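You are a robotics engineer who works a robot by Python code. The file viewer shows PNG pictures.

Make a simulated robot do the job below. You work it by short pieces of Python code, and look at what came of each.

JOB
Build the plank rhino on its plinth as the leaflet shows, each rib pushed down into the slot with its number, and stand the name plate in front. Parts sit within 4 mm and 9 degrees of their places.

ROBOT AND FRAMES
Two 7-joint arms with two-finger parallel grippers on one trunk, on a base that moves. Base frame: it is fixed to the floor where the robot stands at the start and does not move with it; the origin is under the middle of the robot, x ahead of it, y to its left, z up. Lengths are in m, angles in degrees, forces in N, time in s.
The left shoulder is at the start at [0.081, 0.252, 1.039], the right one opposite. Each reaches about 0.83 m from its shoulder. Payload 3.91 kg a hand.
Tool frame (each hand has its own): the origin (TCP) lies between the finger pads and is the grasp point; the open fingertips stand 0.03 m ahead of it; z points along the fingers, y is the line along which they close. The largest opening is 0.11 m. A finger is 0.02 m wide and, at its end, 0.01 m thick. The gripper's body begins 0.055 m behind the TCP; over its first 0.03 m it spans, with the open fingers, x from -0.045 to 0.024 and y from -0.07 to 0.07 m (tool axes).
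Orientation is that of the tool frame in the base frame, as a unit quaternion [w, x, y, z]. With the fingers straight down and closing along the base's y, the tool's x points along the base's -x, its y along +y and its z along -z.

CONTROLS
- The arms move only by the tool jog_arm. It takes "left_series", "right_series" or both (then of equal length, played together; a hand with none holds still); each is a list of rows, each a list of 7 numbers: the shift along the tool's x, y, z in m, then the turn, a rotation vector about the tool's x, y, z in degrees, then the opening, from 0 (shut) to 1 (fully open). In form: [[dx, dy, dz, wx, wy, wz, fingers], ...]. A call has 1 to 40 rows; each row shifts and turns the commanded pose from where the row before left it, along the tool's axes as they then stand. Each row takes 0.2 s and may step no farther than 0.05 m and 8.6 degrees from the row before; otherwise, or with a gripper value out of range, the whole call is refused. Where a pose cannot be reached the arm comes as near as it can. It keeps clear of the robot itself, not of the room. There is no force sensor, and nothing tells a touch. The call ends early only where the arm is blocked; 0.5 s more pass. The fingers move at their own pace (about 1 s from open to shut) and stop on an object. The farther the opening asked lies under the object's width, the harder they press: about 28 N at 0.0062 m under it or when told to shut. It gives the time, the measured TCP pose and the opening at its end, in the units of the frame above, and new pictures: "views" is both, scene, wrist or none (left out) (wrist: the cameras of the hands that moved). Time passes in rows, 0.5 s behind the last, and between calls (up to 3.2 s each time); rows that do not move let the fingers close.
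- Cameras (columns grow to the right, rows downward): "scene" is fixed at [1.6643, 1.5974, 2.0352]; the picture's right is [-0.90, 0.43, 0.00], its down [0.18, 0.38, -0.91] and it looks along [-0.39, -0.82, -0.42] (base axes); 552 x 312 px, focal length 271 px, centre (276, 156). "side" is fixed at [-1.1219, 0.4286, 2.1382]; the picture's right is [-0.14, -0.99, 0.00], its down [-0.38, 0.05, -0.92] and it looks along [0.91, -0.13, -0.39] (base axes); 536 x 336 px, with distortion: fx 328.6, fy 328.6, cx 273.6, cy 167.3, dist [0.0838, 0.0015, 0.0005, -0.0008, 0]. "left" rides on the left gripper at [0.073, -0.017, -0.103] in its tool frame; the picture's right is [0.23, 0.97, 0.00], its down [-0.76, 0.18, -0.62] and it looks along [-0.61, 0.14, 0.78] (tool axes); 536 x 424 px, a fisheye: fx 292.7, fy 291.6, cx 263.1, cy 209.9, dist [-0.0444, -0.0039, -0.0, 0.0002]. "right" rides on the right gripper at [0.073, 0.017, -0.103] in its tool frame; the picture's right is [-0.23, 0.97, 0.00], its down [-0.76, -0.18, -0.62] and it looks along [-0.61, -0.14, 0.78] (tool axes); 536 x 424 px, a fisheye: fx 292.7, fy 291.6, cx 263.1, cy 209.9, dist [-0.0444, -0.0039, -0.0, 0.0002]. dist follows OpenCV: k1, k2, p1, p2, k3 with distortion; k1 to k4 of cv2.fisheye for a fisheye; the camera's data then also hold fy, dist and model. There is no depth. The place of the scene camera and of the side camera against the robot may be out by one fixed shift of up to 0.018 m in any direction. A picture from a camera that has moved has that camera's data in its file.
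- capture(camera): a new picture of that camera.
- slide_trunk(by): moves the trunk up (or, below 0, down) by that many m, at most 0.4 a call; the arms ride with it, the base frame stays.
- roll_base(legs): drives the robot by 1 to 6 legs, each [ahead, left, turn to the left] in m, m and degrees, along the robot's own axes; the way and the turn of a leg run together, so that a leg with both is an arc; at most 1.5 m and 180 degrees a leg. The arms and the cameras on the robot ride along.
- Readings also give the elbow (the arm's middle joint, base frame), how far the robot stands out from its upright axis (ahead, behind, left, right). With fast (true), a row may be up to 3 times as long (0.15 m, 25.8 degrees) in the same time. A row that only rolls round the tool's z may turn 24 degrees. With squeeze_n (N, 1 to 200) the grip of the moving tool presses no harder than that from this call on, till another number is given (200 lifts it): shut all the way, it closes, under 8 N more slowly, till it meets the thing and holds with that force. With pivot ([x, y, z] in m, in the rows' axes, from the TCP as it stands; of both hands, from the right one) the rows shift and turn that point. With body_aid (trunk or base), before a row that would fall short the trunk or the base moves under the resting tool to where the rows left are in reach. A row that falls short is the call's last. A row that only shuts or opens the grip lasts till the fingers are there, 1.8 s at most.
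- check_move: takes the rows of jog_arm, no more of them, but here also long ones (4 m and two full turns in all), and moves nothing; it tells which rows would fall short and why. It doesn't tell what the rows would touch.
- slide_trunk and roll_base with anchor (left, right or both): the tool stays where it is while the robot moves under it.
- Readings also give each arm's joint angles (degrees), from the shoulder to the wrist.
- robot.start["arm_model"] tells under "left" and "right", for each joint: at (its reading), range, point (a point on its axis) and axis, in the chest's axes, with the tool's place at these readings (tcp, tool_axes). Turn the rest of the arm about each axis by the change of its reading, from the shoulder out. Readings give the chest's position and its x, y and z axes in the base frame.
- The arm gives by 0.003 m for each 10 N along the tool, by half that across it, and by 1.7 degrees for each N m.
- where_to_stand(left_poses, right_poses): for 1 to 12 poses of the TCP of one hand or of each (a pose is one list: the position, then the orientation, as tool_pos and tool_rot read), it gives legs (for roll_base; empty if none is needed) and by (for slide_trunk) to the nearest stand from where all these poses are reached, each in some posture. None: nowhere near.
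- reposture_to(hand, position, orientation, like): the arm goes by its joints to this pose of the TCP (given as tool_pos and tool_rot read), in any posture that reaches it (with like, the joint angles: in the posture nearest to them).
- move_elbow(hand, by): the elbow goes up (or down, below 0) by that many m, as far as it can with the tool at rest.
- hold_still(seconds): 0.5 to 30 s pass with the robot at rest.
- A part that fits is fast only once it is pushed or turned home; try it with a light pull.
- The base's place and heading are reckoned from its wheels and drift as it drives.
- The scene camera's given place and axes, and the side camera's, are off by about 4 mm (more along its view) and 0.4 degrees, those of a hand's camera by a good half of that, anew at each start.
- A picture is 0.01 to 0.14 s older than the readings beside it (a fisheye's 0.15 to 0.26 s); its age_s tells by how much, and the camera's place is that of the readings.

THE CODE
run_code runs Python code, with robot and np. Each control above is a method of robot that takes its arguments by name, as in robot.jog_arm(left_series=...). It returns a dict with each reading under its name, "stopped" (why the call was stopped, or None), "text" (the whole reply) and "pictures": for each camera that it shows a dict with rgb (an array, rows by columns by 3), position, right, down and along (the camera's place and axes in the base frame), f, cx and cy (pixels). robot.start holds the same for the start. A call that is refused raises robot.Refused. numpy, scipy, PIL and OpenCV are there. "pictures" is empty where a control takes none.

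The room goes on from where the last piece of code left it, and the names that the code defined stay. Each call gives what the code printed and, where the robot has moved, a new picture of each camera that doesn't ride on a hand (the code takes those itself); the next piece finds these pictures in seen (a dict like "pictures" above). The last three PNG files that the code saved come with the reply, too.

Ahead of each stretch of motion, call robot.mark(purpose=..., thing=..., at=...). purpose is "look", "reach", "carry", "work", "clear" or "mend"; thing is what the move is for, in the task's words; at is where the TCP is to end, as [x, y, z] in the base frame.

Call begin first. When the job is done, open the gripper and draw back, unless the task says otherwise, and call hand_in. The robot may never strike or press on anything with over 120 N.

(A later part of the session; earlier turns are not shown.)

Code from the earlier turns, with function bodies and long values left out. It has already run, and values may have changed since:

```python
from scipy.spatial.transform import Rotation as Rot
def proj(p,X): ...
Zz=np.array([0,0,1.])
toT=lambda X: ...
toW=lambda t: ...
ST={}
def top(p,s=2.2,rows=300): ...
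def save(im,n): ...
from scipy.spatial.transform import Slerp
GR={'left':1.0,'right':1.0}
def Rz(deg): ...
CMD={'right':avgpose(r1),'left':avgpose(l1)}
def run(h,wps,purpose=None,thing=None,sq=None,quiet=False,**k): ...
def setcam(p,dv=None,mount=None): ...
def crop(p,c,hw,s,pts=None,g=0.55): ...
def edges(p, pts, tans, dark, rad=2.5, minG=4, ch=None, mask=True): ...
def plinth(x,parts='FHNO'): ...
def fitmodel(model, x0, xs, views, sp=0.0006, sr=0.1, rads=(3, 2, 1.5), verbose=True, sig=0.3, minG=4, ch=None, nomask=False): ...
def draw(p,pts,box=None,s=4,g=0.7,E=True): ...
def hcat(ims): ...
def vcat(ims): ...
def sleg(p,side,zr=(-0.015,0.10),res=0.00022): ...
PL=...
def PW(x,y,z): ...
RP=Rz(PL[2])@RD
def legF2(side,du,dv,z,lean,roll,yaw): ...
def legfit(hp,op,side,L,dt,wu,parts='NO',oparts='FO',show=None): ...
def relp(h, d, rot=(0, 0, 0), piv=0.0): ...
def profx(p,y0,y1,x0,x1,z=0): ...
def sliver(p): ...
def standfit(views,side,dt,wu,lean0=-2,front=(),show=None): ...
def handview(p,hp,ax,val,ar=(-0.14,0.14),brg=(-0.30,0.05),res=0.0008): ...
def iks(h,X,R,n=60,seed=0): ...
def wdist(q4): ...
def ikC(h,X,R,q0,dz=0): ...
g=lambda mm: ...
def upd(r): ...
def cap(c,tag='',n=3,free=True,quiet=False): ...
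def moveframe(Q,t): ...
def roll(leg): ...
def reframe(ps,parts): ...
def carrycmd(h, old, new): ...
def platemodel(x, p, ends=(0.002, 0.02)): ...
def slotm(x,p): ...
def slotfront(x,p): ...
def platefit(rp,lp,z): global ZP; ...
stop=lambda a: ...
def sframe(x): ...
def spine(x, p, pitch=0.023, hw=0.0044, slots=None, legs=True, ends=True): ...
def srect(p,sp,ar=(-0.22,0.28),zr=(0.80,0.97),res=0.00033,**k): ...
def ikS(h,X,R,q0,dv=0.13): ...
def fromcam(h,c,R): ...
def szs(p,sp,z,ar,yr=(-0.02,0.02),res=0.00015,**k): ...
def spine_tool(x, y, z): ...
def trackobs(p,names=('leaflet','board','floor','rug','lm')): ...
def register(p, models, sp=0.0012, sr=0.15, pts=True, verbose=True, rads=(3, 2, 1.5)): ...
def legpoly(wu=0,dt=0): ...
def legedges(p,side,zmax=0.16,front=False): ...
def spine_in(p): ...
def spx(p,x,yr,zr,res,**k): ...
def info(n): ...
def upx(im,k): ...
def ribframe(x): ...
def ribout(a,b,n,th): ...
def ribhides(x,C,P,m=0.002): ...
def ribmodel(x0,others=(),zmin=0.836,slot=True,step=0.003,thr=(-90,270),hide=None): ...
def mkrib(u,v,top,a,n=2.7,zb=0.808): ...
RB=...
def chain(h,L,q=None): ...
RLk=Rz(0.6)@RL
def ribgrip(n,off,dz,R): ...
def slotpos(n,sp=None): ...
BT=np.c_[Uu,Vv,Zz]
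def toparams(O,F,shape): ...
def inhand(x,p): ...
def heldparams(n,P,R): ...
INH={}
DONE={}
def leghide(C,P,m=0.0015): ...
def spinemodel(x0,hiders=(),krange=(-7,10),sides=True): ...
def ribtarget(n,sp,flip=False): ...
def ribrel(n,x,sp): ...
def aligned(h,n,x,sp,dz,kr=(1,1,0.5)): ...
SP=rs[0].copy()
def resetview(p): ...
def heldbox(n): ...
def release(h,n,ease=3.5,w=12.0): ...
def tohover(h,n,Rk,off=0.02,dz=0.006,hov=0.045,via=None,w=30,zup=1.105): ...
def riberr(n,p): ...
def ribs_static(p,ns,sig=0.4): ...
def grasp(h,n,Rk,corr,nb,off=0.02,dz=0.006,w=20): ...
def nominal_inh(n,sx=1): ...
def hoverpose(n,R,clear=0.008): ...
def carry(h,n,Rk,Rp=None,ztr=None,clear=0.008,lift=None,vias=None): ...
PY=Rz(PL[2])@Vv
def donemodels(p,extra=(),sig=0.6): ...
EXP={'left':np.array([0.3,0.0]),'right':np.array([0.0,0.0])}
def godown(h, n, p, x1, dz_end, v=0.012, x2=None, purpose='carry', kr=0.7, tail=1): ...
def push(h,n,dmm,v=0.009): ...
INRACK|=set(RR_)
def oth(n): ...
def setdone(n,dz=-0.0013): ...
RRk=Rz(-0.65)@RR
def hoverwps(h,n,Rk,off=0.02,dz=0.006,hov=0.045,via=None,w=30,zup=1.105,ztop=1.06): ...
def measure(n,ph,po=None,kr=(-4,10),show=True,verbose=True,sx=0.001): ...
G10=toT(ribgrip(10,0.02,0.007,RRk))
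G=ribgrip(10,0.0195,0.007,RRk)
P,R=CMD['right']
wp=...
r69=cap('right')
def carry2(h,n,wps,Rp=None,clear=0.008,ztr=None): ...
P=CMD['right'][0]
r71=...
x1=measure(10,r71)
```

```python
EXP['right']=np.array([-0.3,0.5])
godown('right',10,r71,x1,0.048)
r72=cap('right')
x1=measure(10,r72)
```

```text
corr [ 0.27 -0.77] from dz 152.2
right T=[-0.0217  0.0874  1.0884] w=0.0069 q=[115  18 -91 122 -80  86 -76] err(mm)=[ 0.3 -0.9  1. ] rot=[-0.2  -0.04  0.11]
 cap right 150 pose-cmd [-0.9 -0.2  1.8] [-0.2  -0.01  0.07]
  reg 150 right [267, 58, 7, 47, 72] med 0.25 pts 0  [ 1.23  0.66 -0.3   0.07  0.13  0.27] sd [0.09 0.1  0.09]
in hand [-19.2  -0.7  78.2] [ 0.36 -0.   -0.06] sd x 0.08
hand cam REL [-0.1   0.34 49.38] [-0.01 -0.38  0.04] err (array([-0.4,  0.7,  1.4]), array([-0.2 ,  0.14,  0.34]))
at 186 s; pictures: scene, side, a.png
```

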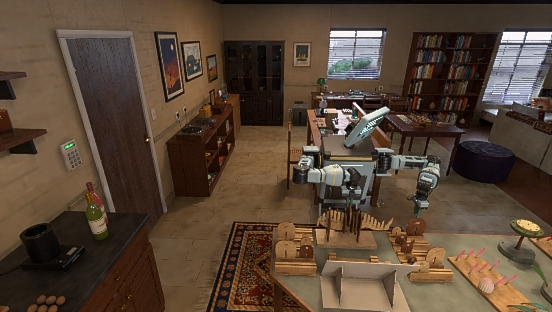

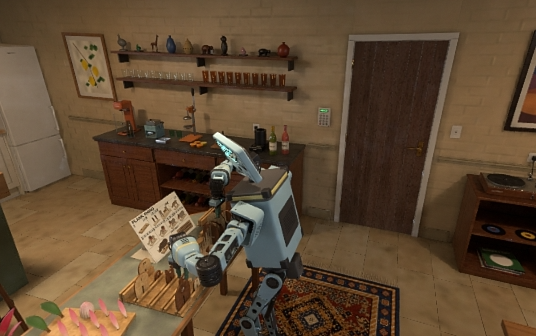

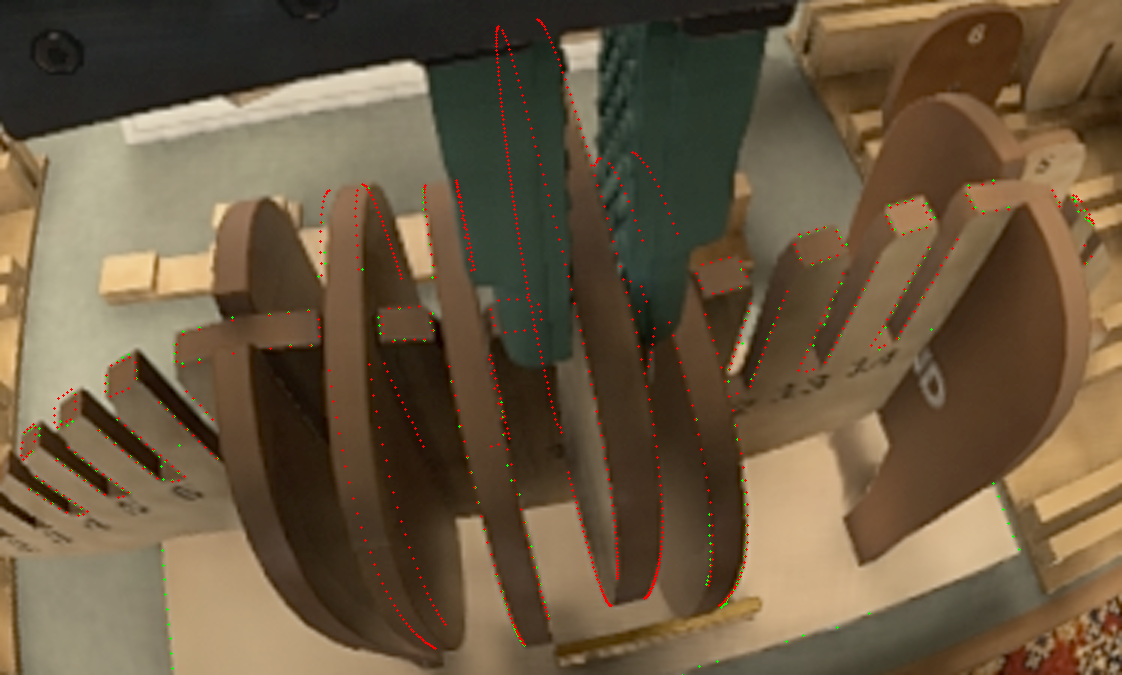

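```python
r73=push('right',10,48+5.3)
x1=measure(10,r73)
```

```text
right T=[-0.023   0.0885  1.0381] w=0.0069 q=[110  17 -97 122 -88  83 -75] err(mm)=[-1.   0.2  4. ] rot=[0.12 0.04 0.06]
 cap right 151 pose-cmd [-0.9  0.4  3.6] [0.11 0.08 0.01]
  reg 151 right [203, 53, 0, 46, 53] med 0.28 pts 0  [ 1.37 -0.17 -1.01 -0.03  0.27  0.29] sd [0.07 0.06 0.07]
in hand [-18.8  -0.8  78.2] [0.39 0.   0.18] sd x 0.10
hand cam REL [ 0.23  0.   -2.7 ] [ 0.14 -0.24 -0.25] err (array([-0.2,  0.8,  2.6]), array([-0.05,  0.31,  0.29]))
at 188 s; pictures: scene, side, a.png
```

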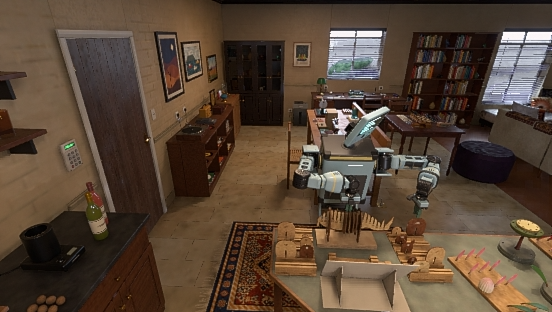

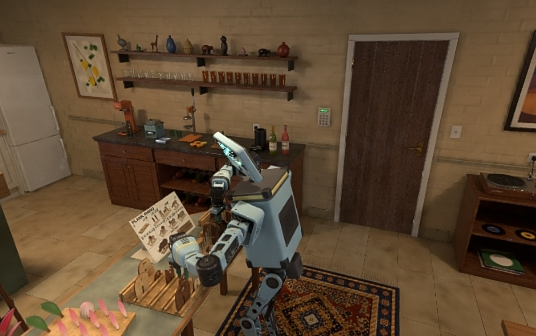

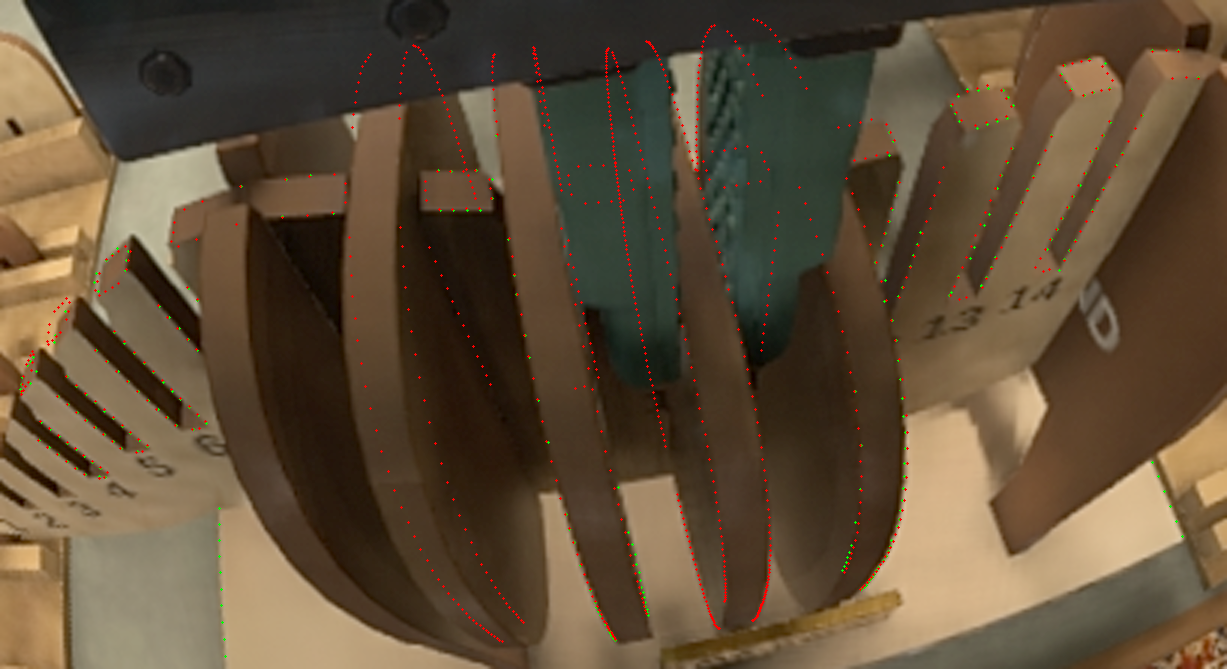

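```python
release('right',10,ease=3.5,w=11.5); setdone(10,-0.002)
run('right',hoverwps('right',12,RRk),'reach','rib 12',tail=2)
r74=cap('right')
register(r74,ribs_static(r74,(14,12,1,5,6)),pts=False,sp=0.002,sr=0.25,rads=(4,3,2,1.5))
print(np.round((r74['P']-CMD['right'][0])@BT*1000,1))
save(top(r74,2.0,260),'a')
```

```text
right T=[-0.0231  0.0886  1.0381] w=0.0113 q=[110  17 -97 122 -88  83 -75] err(mm)=[-1.1  0.3  0.5] rot=[0.12 0.04 0.06]
right T=[0.342  0.2844 1.0033] w=0.0299 q=[ 107   58 -102   89  -88   81  -59] err(mm)=[0.1 0.1 1.6] rot=[0.06 0.25 0.37]
 cap right 152 pose-cmd [-0.5  0.8  1.8] [-0.05  0.23  0.4 ]
  reg 152 right [132, 76, 35, 62, 38] med 0.22 pts 0  [ 2.61 -0.94  0.17  0.47  0.67 -0.04] sd [0.15 0.13 0.16]
[2.2 1.2 2. ]
at 193 s; pictures: scene, side, a.png
```

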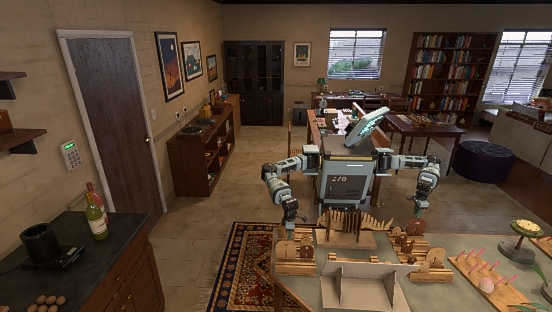

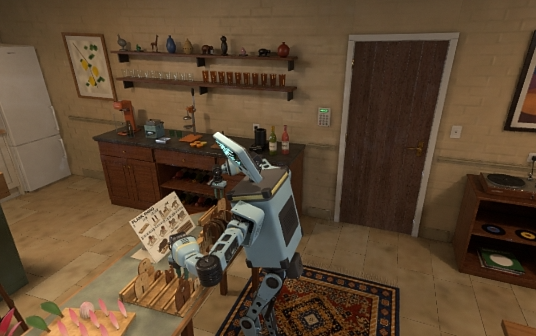

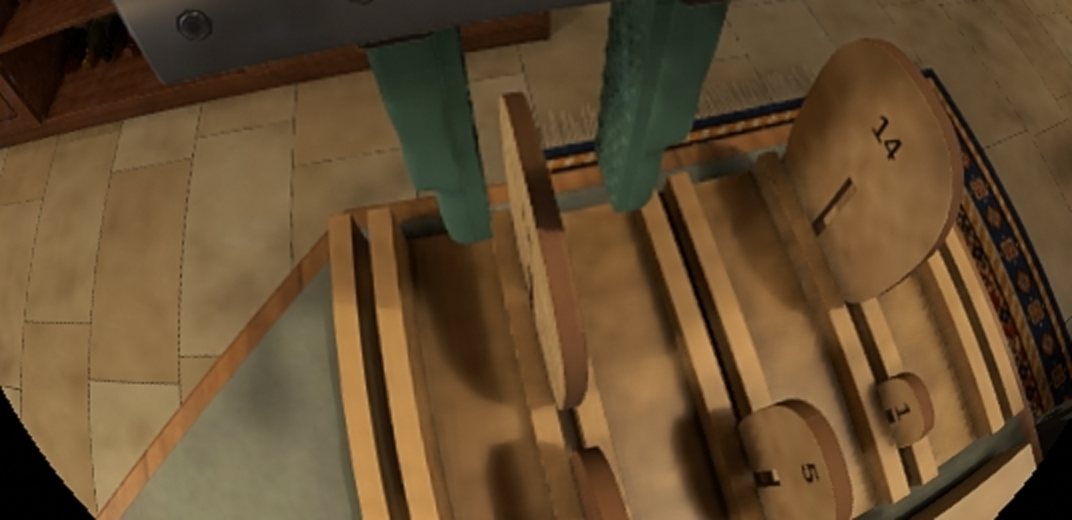

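```python
r75=grasp('right',12,RRk,(0.5,0.6,0.0),(14,5,1),off=0.020,dz=0.006)
assert 0.0065<ST['right_grip_width']<0.0088
nominal_inh(12); INH[12][0][1]=-0.0007
P=CMD['right'][0]
r76=carry2('right',12,[(P+Zz*0.12,RRk,0.0,0.05),(toW([0.28,0.23,1.18]),Rz(22)@RRk,0.0,0.08),(toW([0.14,0.125,1.222]),Rz(72)@RRk,0.0,0.08)],clear=0.012)
x1=measure(12,r76)
```

```text
right T=[0.3407 0.2856 0.9587] w=0.0074 q=[ 102   56 -103   88  -90   76  -59] err(mm)=[-0.8  1.9  2. ] rot=[0.06 0.25 0.37]
 cap right 153 pose-cmd [-1.   2.   2.3] [0.01 0.21 0.38]
  reg 153 right [111, 66, 36] med 0.21 pts 0  [ 0.36 -1.3   0.21  0.33  0.41  0.15] sd [0.2  0.12 0.22]
P [0.3414 0.2847 0.9592] plan [0.3419 0.2842 0.9567]
  view 153 right 57 / 153 med 0.11 [ 0. -0.  0. -0. -0. -0.]
shift [-0.0001  0.0011  0.5206 -0.3749 -0.    ] INH [-21.7  -0.5  81.3] [ 0.23 -0.21 -0.08]
right T=[0.022  0.0847 1.1977] w=0.0069 q=[125  26 -83 121 -64  94 -83] err(mm)=[-1.9 -1.9 -0.2] rot=[-0.06 -0.1   0.06]
 cap right 154 pose-cmd [-2.3 -2.2 -0.1] [-0.07 -0.14  0.1 ]
  reg 154 right [268, 78, 24, 18, 32, 88] med 0.31 pts 0  [0.94 1.23 0.34 0.04 0.03 0.32] sd [0.23 0.25 0.19]
in hand [-21.9  -0.7  81.4] [ 0.31 -0.   -0.11] sd x 0.08
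hand cam REL [ -2.03  -0.14 153.41] [-0.2  -0.39  0.16] err (array([-2. , -0.8,  0.2]), array([-0.05, -0.1 ,  0.42]))
at 199 s; pictures: scene, side, a.png
```

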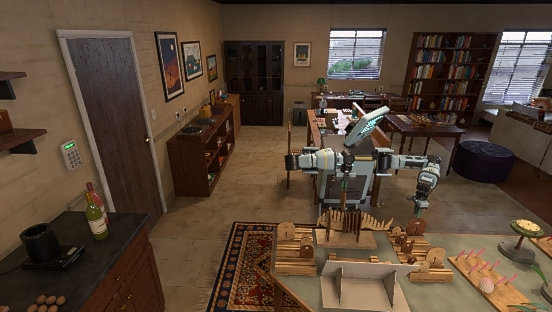

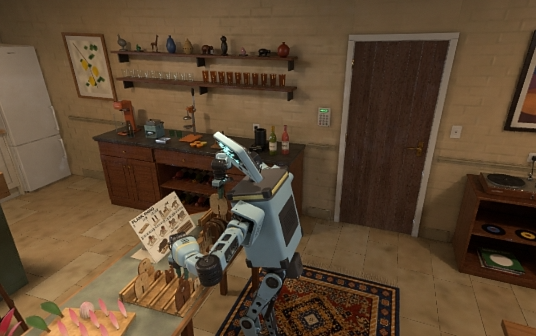

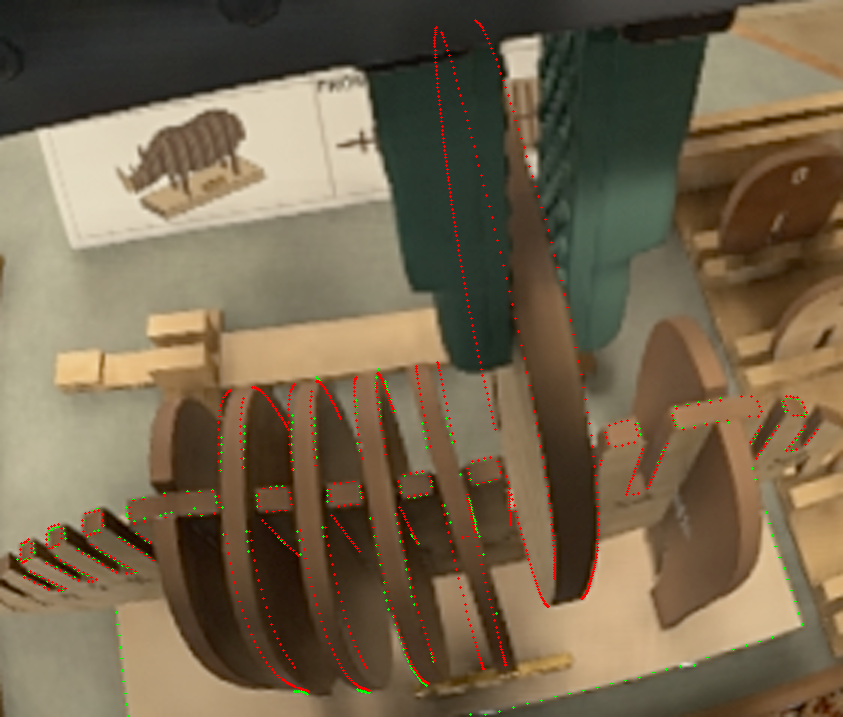

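```python
def refit_done(p,extra=(),ns=None,verbose=True):
    for k in (ns or list(DONE)):
        x=DONE[k]; o=[y for j,y in DONE.items() if j!=k]+list(extra); best=None
        for y0 in (-4,-2,0,2,4):
            xx=x.copy(); xx[2]=ribparams0(k)[2]+y0
            m=ribmodel(xx,o,zmin=0,slot=False,thr=(-20,200),step=0.002,hide=lambda p,P:leghide(p['position'],P)|(np.abs((P-PW(0,0,0))@PY)<0.009))
            if len(m(xx,p)[0])<10: continue
            try: r=fitmodel(m,xx,np.array([0.0004,0.0003,2,0.5,0.0005,0,0,0,0]),[p],sp=1e-5,sr=1e-3,verbose=False,rads=(2,1.5))
            except Exception as e: continue
            a,t,_=m(r[0],p); e=edges(p,a,t,None,rad=1.0); sc=np.mean(e[-1])
            if best is None or sc>best[0]: best=(sc,r[0])
        if best is not None:
            DONE[k]=best[1]
            if verbose: d,e=ribrel(k,best[1],SP); print(k,'score %.2f'%best[0],d.round(1),e.round(1))
def ribparams0(k): return toparams(*ribtarget(k,SP),RB[k][5:8])
r76['held']=heldbox(12)
refit_done(r76,[x1]); r76.pop('held')
EXP['right']=np.array([-0.8,0.3])
godown('right',12,r76,x1,0.048)
r77=cap('right')
x1=measure(12,r77)
```

```text
8 score 0.81 [-0.6 -0.7 -0.8] [ 0.   0.7 -4.5]
11 score 0.93 [-0.4  0.  -1.4] [-0.   0.2  3.7]
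9 score 0.81 [-0.3 -0.8 -1.6] [ 0.   0.1 -3.5]
10 score 0.85 [-0.2 -0.4 -1.2] [ 0.   0.2 -1. ]
corr [ 0.73 -2.46] from dz 153.5
right T=[0.025  0.0836 1.0915] w=0.0069 q=[117  27 -93 128 -80  85 -79] err(mm)=[-0.  -0.6 -0.9] rot=[ 0.39 -0.06  0.03]
 cap right 155 pose-cmd [-0.5 -0.3 -0.3] [ 0.35 -0.01  0.06]
  reg 155 right [199, 45, 91, 75, 99, 97] med 0.34 pts 0  [ 1.13  1.34 -0.5  -0.07  0.17  0.48] sd [0.09 0.12 0.12]
in hand [-21.9  -0.6  81.5] [ 0.29  0.   -0.23] sd x 0.08
hand cam REL [ 0.14 -0.09 46.9 ] [0.2  0.11 0.35] err (array([-0.5,  1.7, -0.7]), array([0.21, 0.11, 0.55]))
at 202 s; pictures: scene, side, a.png
```

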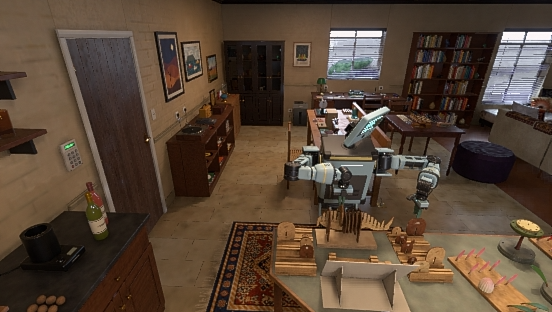

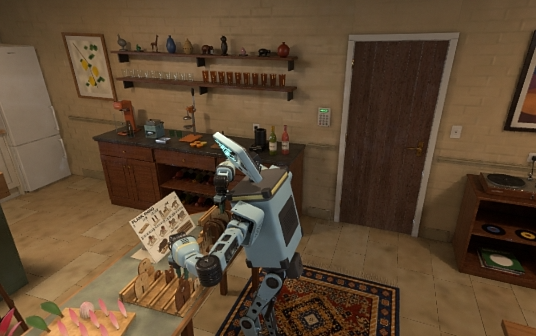

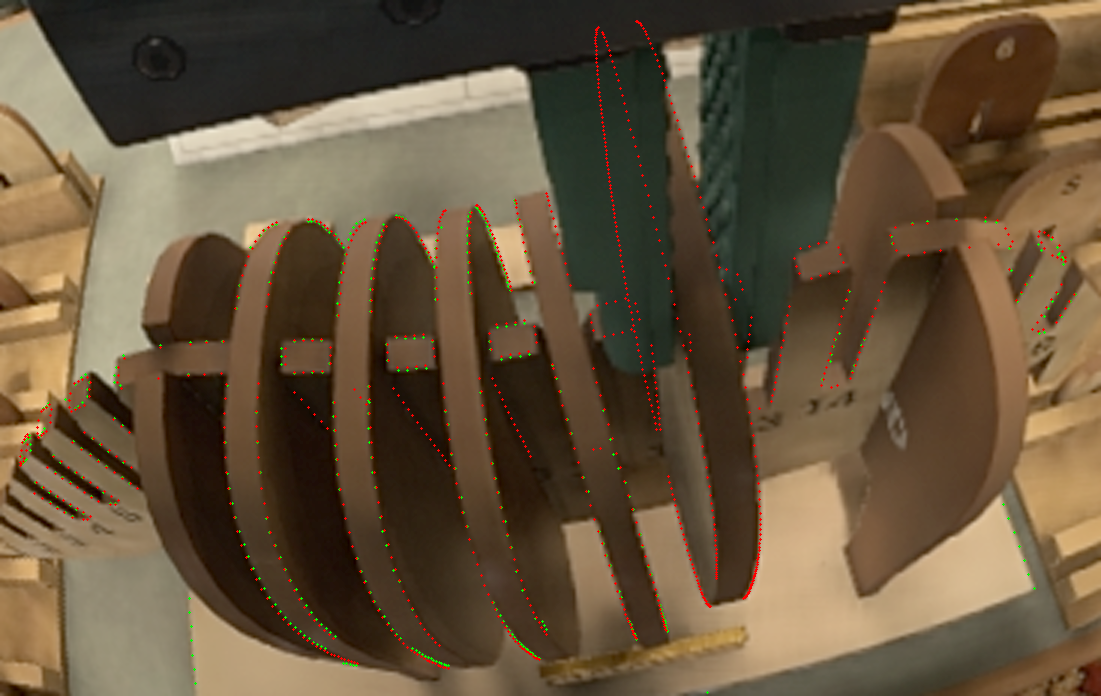

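```python
print(r76['dv'])
def fitfixed(m,x0,xs,p,**k):
    # fit with the camera held at its registered pose
    q=dict(p); q['ap']=p['P'].copy(); q['aR']=p['R'].copy(); q['dv']=np.zeros(6); setcam(q,q['dv'])
    assert np.linalg.norm(q['position']-p['position'])<1e-6
    return fitmodel(lambda x,_: m(x,p),x0,xs,[q],sp=1e-5,sr=1e-3,**k)
def refit_done(p,extra=(),ns=None,verbose=True):
    for k in (ns or list(DONE)):
        x=ribparams0(k); x[4]-=0.0015; o=[y for j,y in DONE.items() if j!=k]+list(extra); best=None
        for y0 in (-4,-2,0,2,4):
            xx=x.copy(); xx[2]+=y0
            m=ribmodel(xx,o,zmin=0,slot=False,thr=(-20,200),step=0.002,hide=lambda p,P:leghide(p['position'],P)|(np.abs((P-PW(0,0,0))@PY)<0.009))
            if len(m(xx,p)[0])<10: continue
            try: r=fitfixed(m,xx,np.array([0.0004,0.0003,2,0.5,0.0005,0,0,0,0]),p,verbose=False,rads=(2,1.5))
            except np.linalg.LinAlgError: continue
            a,t,_=m(r[0],p); e=edges(p,a,t,None,rad=1.0); sc=np.mean(e[-1])
            if best is None or sc>best[0]: best=(sc,r[0])
        if best is not None:
            DONE[k]=best[1]
            if verbose: d,e=ribrel(k,best[1],SP); print(k,'score %.2f'%best[0],d.round(1),e.round(1))
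def push(h,n,dmm,v=0.009,lat=(0,0)):
    A,R=relp(h,(lat[0],lat[1],-dmm))[:2]; wp=[(A,R,0.0)]
    if np.any(lat): wp=[(relp(h,(lat[0],lat[1],-min(8,dmm/3)))[0],R,0.0,0.004)]+wp
    run(h,wp,'work','rib %d'%n,v=v,tail=1)
    return cap(h,free=False)
r78=push('right',12,47.2+5.3,lat=(0,1.2))
x1=measure(12,r78)
```

```text
[ 0. -0. -0. -0. -0. -0.]
right T=[0.0239 0.084  1.0423] w=0.0069 q=[111  26 -98 129 -88  82 -78] err(mm)=[-1.1 -1.3  2.4] rot=[0.19 0.06 0.19]
 cap right 156 pose-cmd [-0.9 -1.3  2.5] [ 0.16 -0.01  0.16]
  reg 156 right [153, 56, 63, 66, 68, 82] med 0.33 pts 0  [ 1.2   1.98 -0.56 -0.11  0.3   0.31] sd [0.06 0.07 0.09]
in hand [-21.8  -0.8  81.3] [ 0.36 -0.    0.01] sd x 0.08
hand cam REL [-0.38  0.04 -2.78] [-0.1   0.12  0.03] err (array([-1.2,  0.9,  1.9]), array([-0.08,  0.19,  0.47]))
at 204 s; pictures: scene, side, a.png
```

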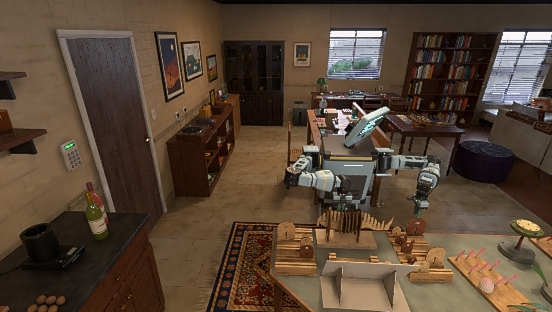

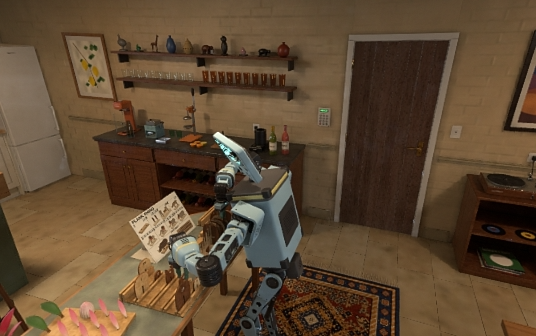

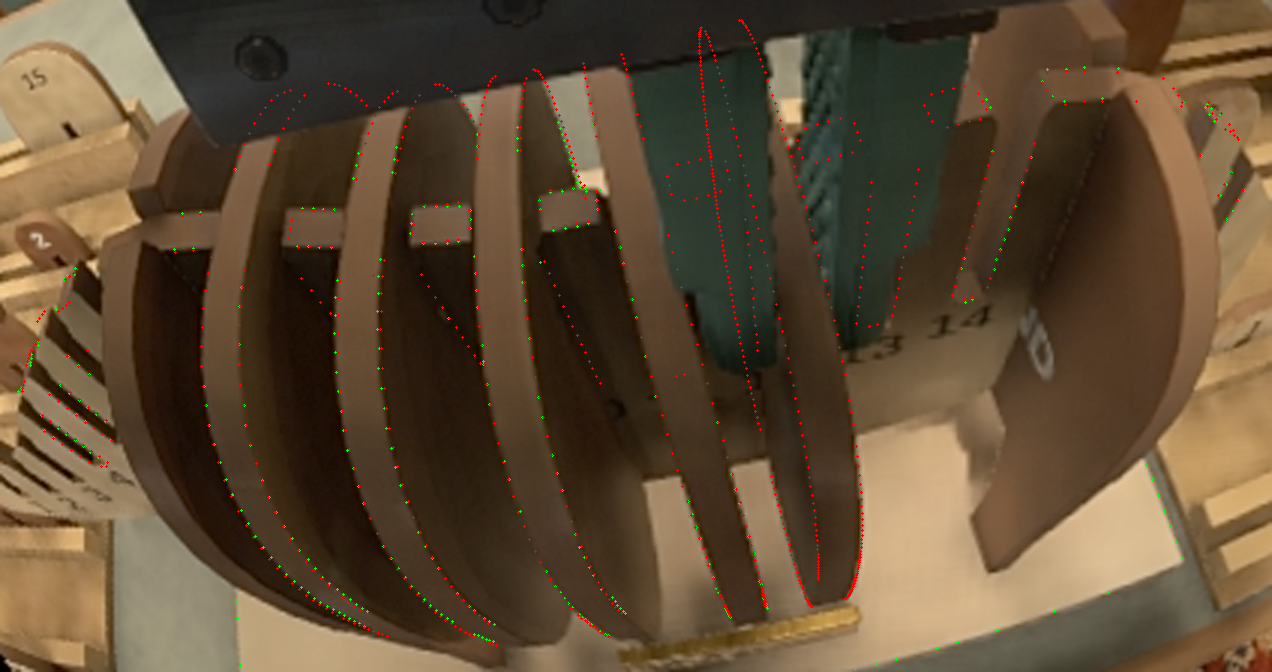

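```python
def hoverwps(h,n,Rk,off=0.02,dz=0.006,hov=0.045,via=None,w=30,zup=1.11,ztop=1.06):
    G=ribgrip(n,off,dz,Rk); P,R=CMD[h]
    up_=np.r_[P[:2],zup]; top_=np.r_[G[:2],max(G[2]+hov+0.05,ztop)]
    Rm=Slerp([0,1],Rot.from_matrix([R,Rk]))(0.5).as_matrix()
    mid=np.r_[(up_[:2]+top_[:2])/2,zup+0.012]
    return [(up_,R,GR[h],0.02)]+([(mid,Rm,GR[h],0.12)] if via is None else via)+[(top_,Rk,g(w),0.05),(G+Zz*hov,Rk,g(w))]
release('right',12,ease=2.5,w=11.5); setdone(12,-0.002)
run('right',hoverwps('right',14,RRk),'reach','rib 14',tail=2)
r79=cap('right')
register(r79,ribs_static(r79,(14,1,5,6)),pts=False,sp=0.002,sr=0.2,rads=(4,3,2,1.5))
print('R',np.round((r79['P']-CMD['right'][0])@BT*1000,1))
l79=cap('left')
register(l79,ribs_static(l79,(13,7,3,16)),pts=False,sp=0.002,sr=0.2,rads=(4,3,2,1.5))
print('L',np.round((l79['P']-CMD['left'][0])@BT*1000,1))
save(vcat([top(r79,2.0,260),top(l79,2.0,260)]),'a')
```

```text
right T=[0.0232 0.0844 1.0421] w=0.0113 q=[112  26 -98 129 -88  82 -78] err(mm)=[-1.8 -0.9 -0.3] rot=[0.19 0.06 0.19]
right T=[0.3394 0.1201 1.002 ] w=0.0301 q=[ 116   82 -110  127  -94   82  -45] err(mm)=[-0.3  0.   1. ] rot=[0.08 0.14 0.26]
 cap right 157 pose-cmd [-0.3 -0.   1.9] [0.14 0.18 0.29]
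  reg 157 right [151, 8, 21, 34] med 0.18 pts 0  [ 0.54 -0.89 -0.85 -0.08  0.06 -0.01] sd [0.32 0.23 0.32]
R [ 0.6 -0.6  1.1]
 cap left 158 pose-cmd [-1.8 -0.9  0.6] [-0.09  0.17  0.15]
  reg 158 left [78, 56, 28, 20] med 0.36 pts 0  [ 0.8   1.33  3.1  -0.32  0.02 -0.39] sd [0.39 0.18 0.51]
L [-1.7  0.6  3.7]
at 208 s; pictures: scene, side, a.png
```

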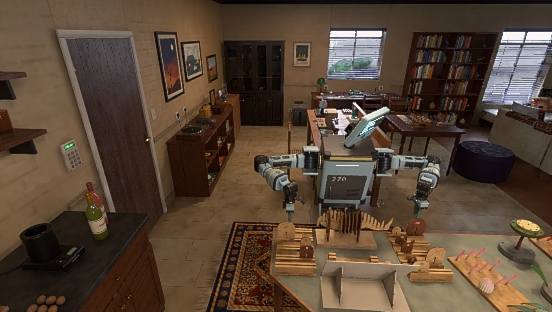

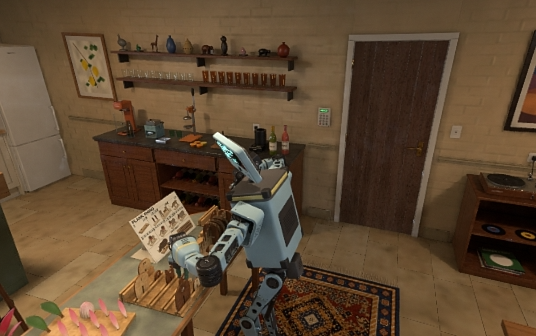

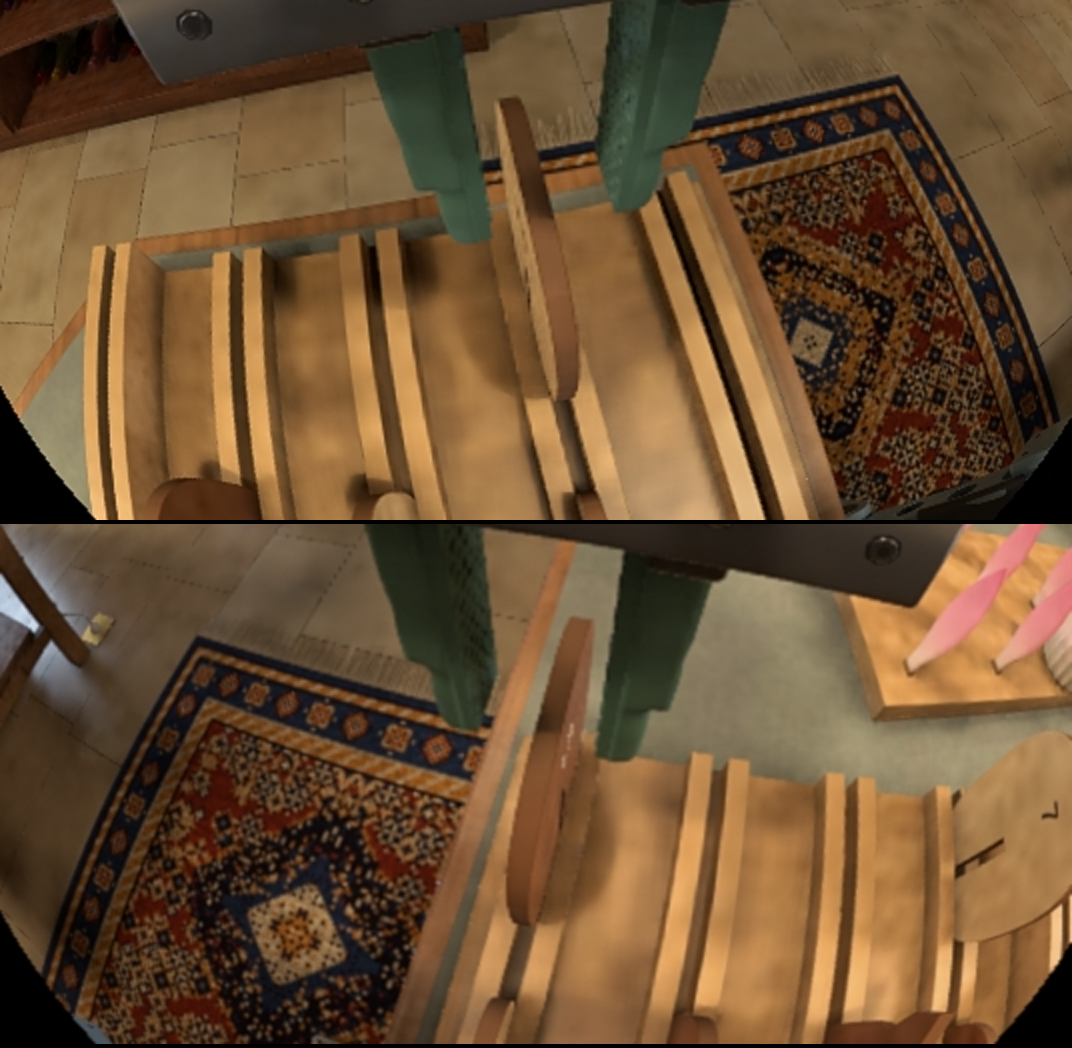

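```python
def grasp(h,n,Rk,corr,nb,off=0.02,dz=0.006,w=20,sp=0.001):
    G=ribgrip(n,off,dz,Rk)
    run(h,[(G-BT@np.array(corr)/1000,Rk,g(w))],'reach','rib %d'%n,v=0.02,grip=0.0,tail=1)
    p=cap(h,free=False)
    p['held']=(-off-RB[n][5]-0.003,-off+RB[n][5]+0.003,0.0,2*RB[n][6]+0.01)
    L=ribs_static(p,nb,sig=0.8) if nb else []
    if L: register(p,L,pts=False,sp=sp,sr=0.1)
    print('P',toT(p['P']),'plan',toT(G)); del p['held']
    m=ribmodel(RB[n],oth(n),slot=False,step=0.002)
    r=fitfixed(m,RB[n],np.array([0.001,0.002,0.3,0.5,0.0006,0,0,0,0]),p)
    INH[n]=inhand(r[0],p); print('shift',np.round(r[0]-RB[n],4)[:5],'INH',np.round(INH[n][0]*1000,1),np.round(np.degrees(Rot.from_matrix(INH[n][1]@np.diag(np.sign(np.diag(INH[n][1])))).as_rotvec()),2))
    save(hcat([top(p,1.6,260),draw(p,m(r[0],p)[0],s=2.5)]),'b')
    INRACK.discard(n)
    assert 0.0063<ST[h+'_grip_width']<0.0088
    nominal_inh(n); INH[n][0][1]=-0.0007 if h=='right' else -0.0003
    return p
l80=grasp('left',13,RLk,(-1.0,-0.5,0.0),(7,3,16),dz=0.006)
P=CMD['left'][0]
l81=carry2('left',13,[(P+Zz*0.06,RLk,0.0,0.025),(toW([-0.44,0.085,1.13]),Rz(-8)@RLk,0.0,0.05),(toW([-0.35,0.11,1.205]),Rz(-32)@RLk,0.0,0.08),(toW([-0.15,0.092,1.222]),Rz(-80)@RLk,0.0,0.08)],clear=0.012)
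x1=measure(13,l81)
```

```text
left T=[-0.4653  0.0513  0.9584] w=0.0078 q=[ 114   96 -117  133   77  -78  130] err(mm)=[-1.3 -1.5  1. ] rot=[-0.28  0.16  0.18]
 cap left 159 pose-cmd [-1.4 -1.2  0.8] [-0.25  0.15  0.18]
  reg 159 left [35, 27, 15] med 0.14 pts 0  [ 1.05  0.55  0.81  0.   -0.04 -0.14] sd [0.21 0.22 0.55]
P [-0.4648  0.0525  0.9591] plan [-0.465   0.0522  0.9574]
  view 159 left 88 / 227 med 0.16 [-0.  0.  0. -0. -0.  0.]
shift [ 0.0004  0.0009 -0.3819  0.1407 -0.0002] INH [-19.6  -0.9  79.3] [0.5  0.12 0.65]
left T=[0.0451 0.0877 1.198 ] w=0.0078 q=[129   0 -88  97 116 -88  97] err(mm)=[-2.3 -0.8  0.5] rot=[-0.2   0.12 -0.19]
 cap left 160 pose-cmd [-2.6 -0.5  0.2] [-0.2   0.09 -0.16]
  reg 160 left [248, 83, 89, 13, 84, 70, 36] med 0.27 pts 0  [ 1.23  1.23  0.43 -0.26  0.16  0.65] sd [0.22 0.25 0.2 ]
in hand [-20.5   0.3  79.3] [ 0.15  0.   -0.22] sd x 0.08
hand cam REL [ -2.97   1.76 152.35] [-0.65 -0.03  0.35] err (array([-2.4,  0.5,  0.5]), array([-0.5 ,  0.1 ,  0.49]))
at 215 s; pictures: scene, side, b.png, a.png
```

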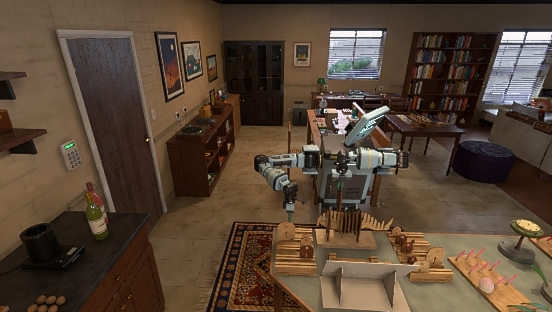

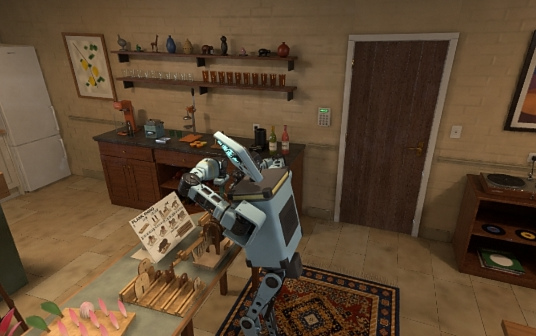

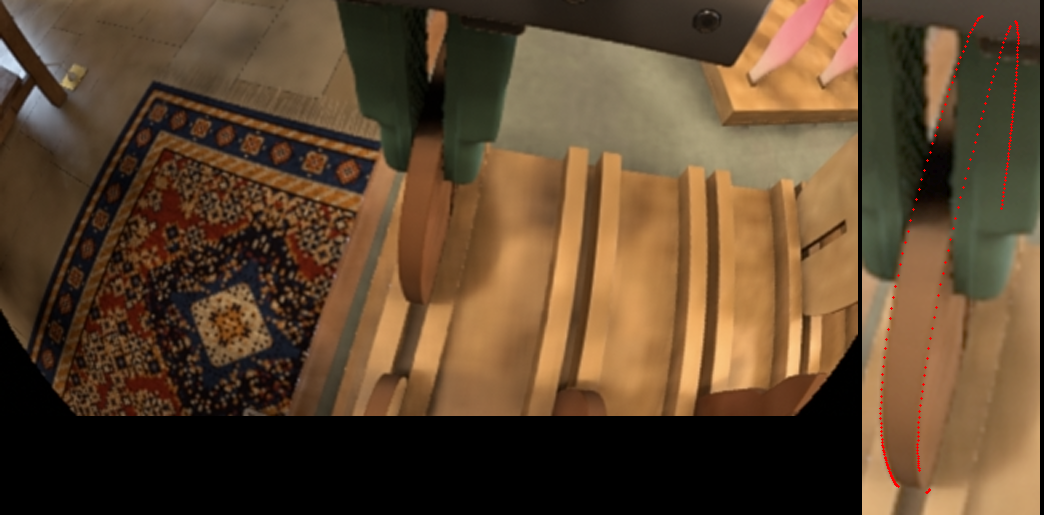

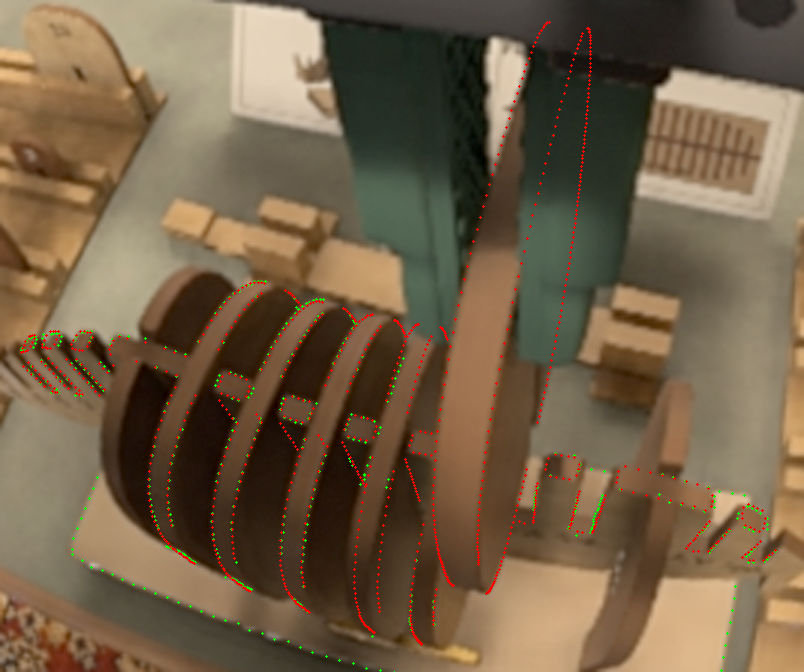

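```python
def measure(n,ph,kr=(-4,10),show=True,verbose=True,sx=0.001,usedone=False,sy=0.0004):
    hid=list(DONE.values())
    resetview(ph); xh=heldparams(n,ph['P'],ph['R'])
    m=ribmodel(xh,(),zmin=0,slot=False,step=0.002,hide=lambda p,P:leghide(p['position'],P))
    r=fitmodel(m,xh,np.array([sy,sx,0.2,0.2,0.0003,0,0,0,0]),[ph],sp=1e-5,sr=1e-3,verbose=False)
    ih=inhand(r[0],ph)
    ph['held']=heldbox(n)
    sm=spinemodel(SP,hid+[xh],krange=kr)
    pl=plinth(PL,'O'); k=~leghide(ph['position'],pl[0])
    for x in hid+[xh]: k&=~ribhides(x,ph['position'],pl[0])
    register(ph,[sm(SP,ph)+(0.4,False),tuple(a[k] for a in pl)+(1.0,False)]+(donemodels(ph,[xh],1.0) if usedone else []),pts=False,sp=0.002,sr=0.12,rads=(3,2,1.5),verbose=verbose)
    ph.pop('held')
    x1=toparams(ph['P']+ph['R']@ih[0],ph['R']@ih[1],RB[n][5:8])
    d1,e1=ribrel(n,x1,SP); print('in hand',np.round(ih[0]*1000,1),np.round(np.degrees(Rot.from_matrix(ih[1]@np.diag([1,-1,-1])).as_rotvec()),2),'sd x %.2f'%(r[1][1]*1000)); print('hand cam REL',d1.round(2),e1.round(2),'err',riberr(n,ph))
    if show: save(draw(ph,np.concatenate([m(x1,ph)[0],sm(SP,ph)[0]]),s=3),'a')
    return x1
x1=measure(13,l81)
l81['held']=heldbox(13); refit_done(l81,[x1]); l81.pop('held')
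m=ribmodel(x1,(),zmin=0,slot=False,step=0.003)
save(crop(l81,(262,112),58,8,pts=np.r_[proj(l81,m(x1,l81)[0]),proj(l81,spinemodel(SP,[x1],krange=(4,9))(SP,l81)[0])]),'b')
```

```text
reg 160 left [241, 74] med 0.30 pts 0  [ 0.91  0.8   0.83 -0.14  0.07  0.64] sd [0.25 0.25 0.24]
in hand [-20.5   0.3  79.3] [ 0.14  0.   -0.2 ] sd x 0.08
hand cam REL [ -3.     1.44 152.81] [-0.5  -0.05  0.32] err (array([-2.5,  0.2,  0.9]), array([-0.35,  0.08,  0.48]))
8 score 0.93 [-0.6 -0.  -1.3] [ 0.   0.3 -4.2]
11 score 0.81 [-0.4 -1.4 -1.6] [ 0.  -0.1  0.5]
9 score 0.87 [-1.  -0.  -1.6] [ 0.   0.2 -3.3]
10 score 0.87 [-0.3 -0.3 -1.2] [ 0.   0.2 -0.6]
12 score 0.97 [ 0.1  0.1 -1.5] [ 0.   0.1 -0.3]
at 215 s; pictures: a.png, b.png
```

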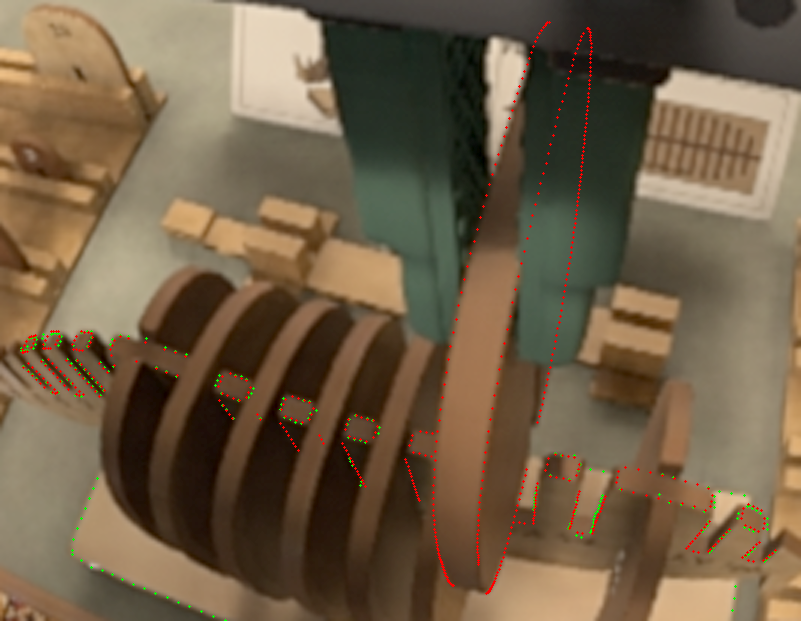

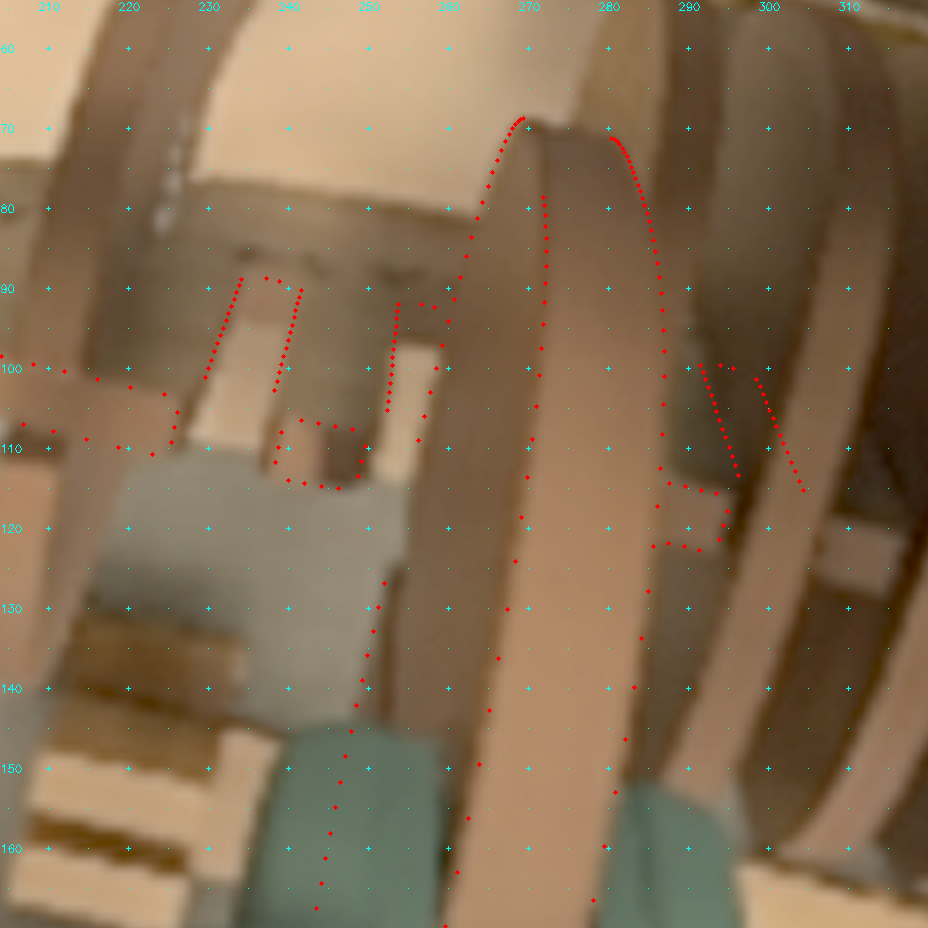

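```python
def refit_spine(views,helds):
    global SP
    ms={}
    for p,(n,x) in zip(views,helds):
        hid=[y for k,y in DONE.items() if k!=n]+[x]
        sm=spinemodel(SP,hid,krange=(-5,10)); pl=plinth(PL,'O'); k=~leghide(p['position'],pl[0])
        for y in hid: k&=~ribhides(y,p['position'],pl[0])
        ms[id(p)]=(sm,pl[0][k],pl[1][k]); p['held']=heldbox(n)
    def mm(x,p):
        sm,a,t=ms[id(p)]; s=sm(x,p); return np.r_[s[0],a],np.r_[s[1],t],None
    r=fitmodel(mm,SP,np.array([0.002,0.001,0.4,0.3,0.001,0.1]),views,sp=0.0015,sr=0.12,rads=(2,1.5))
    for p in views: p.pop('held')
    print(np.round(r[0],4)); return r[0]
spn=refit_spine([r71,r76,l81],[(n,heldparams(n,p['P'],p['R'])) for n,p in ((10,r71),(12,r76),(13,l81))])
print(SP)
```

```text
view 149 right 401 / 527 med 0.22 [ 0.16  0.03  0.1  -0.03  0.14  0.02]
  view 154 right 379 / 508 med 0.21 [-0.6   0.09  1.08  0.01 -0.08 -0.15]
  view 160 left 326 / 443 med 0.24 [-0.18 -0.5   1.09 -0.13  0.    0.29]
[-0.0903  0.1079 -0.7164  0.0508  0.088  -0.0007]
[-0.0902  0.1087 -0.2457  0.1512  0.0873 -0.0178]
at 215 s; pictures: none, as the robot has not moved
```

```python
SP=spn.copy()
x1=measure(13,l81,show=False)
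EXP['left']=np.array([-0.7,-0.6]); EXP['right']=np.array([-0.5,0.0])
godown('left',13,l81,x1,0.084)
l82=cap('left')
x1=measure(13,l82)
```

```text
reg 160 left [240, 78] med 0.25 pts 0  [-0.23 -0.89  1.49 -0.04  0.    0.28] sd [0.25 0.23 0.24]
in hand [-20.5   0.3  79.3] [ 0.14  0.   -0.2 ] sd x 0.08
hand cam REL [ -2.94   1.22 152.81] [-0.28 -0.07  0.42] err (array([-2.5, -1.7,  1.6]), array([-0.23,  0.07,  0.12]))
corr [ 1.14 -2.32] from dz 151.2
left T=[0.0472 0.0841 1.1304] w=0.0078 q=[126  -1 -94 102 111 -81 100] err(mm)=[-1.3 -1.8  0.2] rot=[ 0.12  0.03 -0.01]
 cap left 161 pose-cmd [-2.  -1.1  0.6] [ 0.14  0.06 -0.02]
  reg 161 left [208, 75] med 0.32 pts 0  [ 0.45 -1.18  2.04  0.04  0.06 -0.19] sd [0.17 0.16 0.18]
in hand [-20.5   0.   79.4] [ 0.2   0.   -0.02] sd x 0.08
hand cam REL [-0.2  -1.05 86.63] [ 0.29 -0.01 -0.26] err (array([-1.2, -1.7,  2.7]), array([ 0.14,  0.13, -0.21]))
at 217 s; pictures: scene, side, a.png
```

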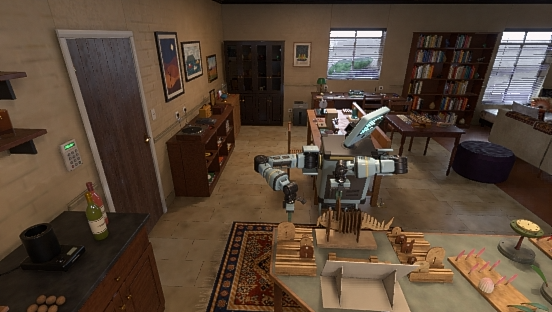

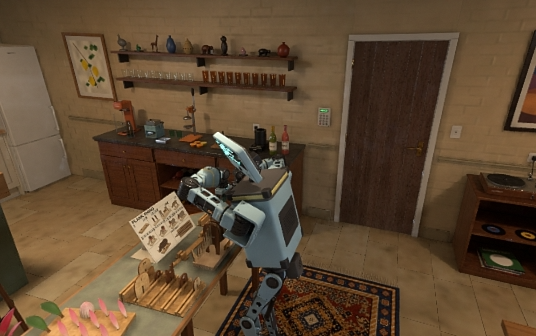

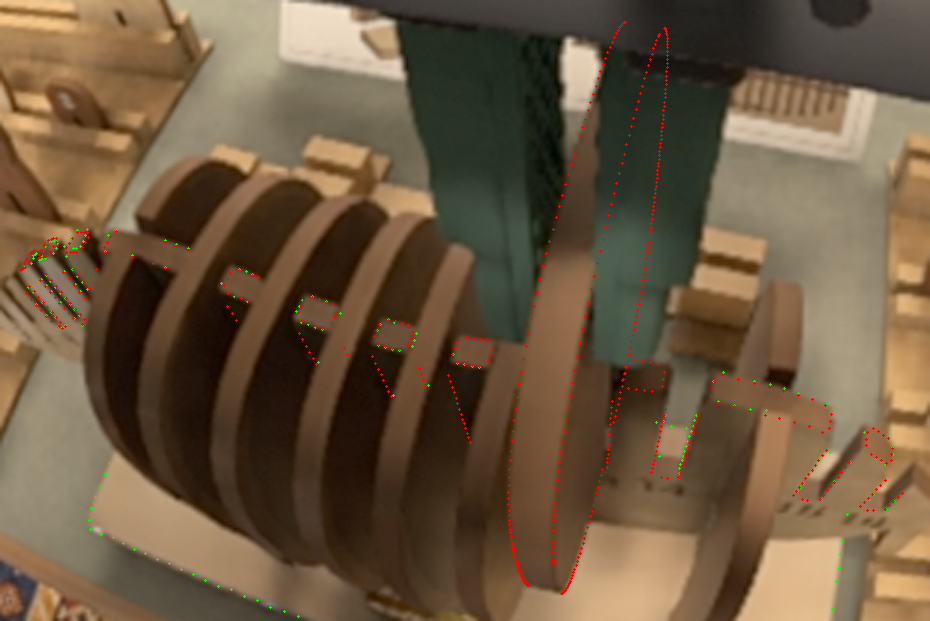

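```python
EXP['left']=np.array([-1.0,-1.4])
l83=push('left',13,84+5.0,lat=(0.2,0.9))
x1=measure(13,l83)
```

```text
left T=[0.0471 0.0855 1.0433] w=0.0078 q=[ 119   -3 -103  104  101  -74  103] err(mm)=[-1.5 -1.3  2.1] rot=[0.37 0.01 0.04]
 cap left 162 pose-cmd [-2.5 -1.1  2.3] [0.33 0.09 0.02]
  reg 162 left [128, 72] med 0.42 pts 0  [ 1.18 -0.1   1.49 -0.23  0.07 -0.2 ] sd [0.1  0.08 0.12]
in hand [-20.5   0.2  79.2] [ 0.25  0.   -0.35] sd x 0.08
hand cam REL [-0.42  0.95 -1.05] [ 0.23 -0.16  0.1 ] err (array([-1.4, -0.5,  3.8]), array([ 0.09,  0.04, -0.18]))
at 220 s; pictures: scene, side, a.png
```

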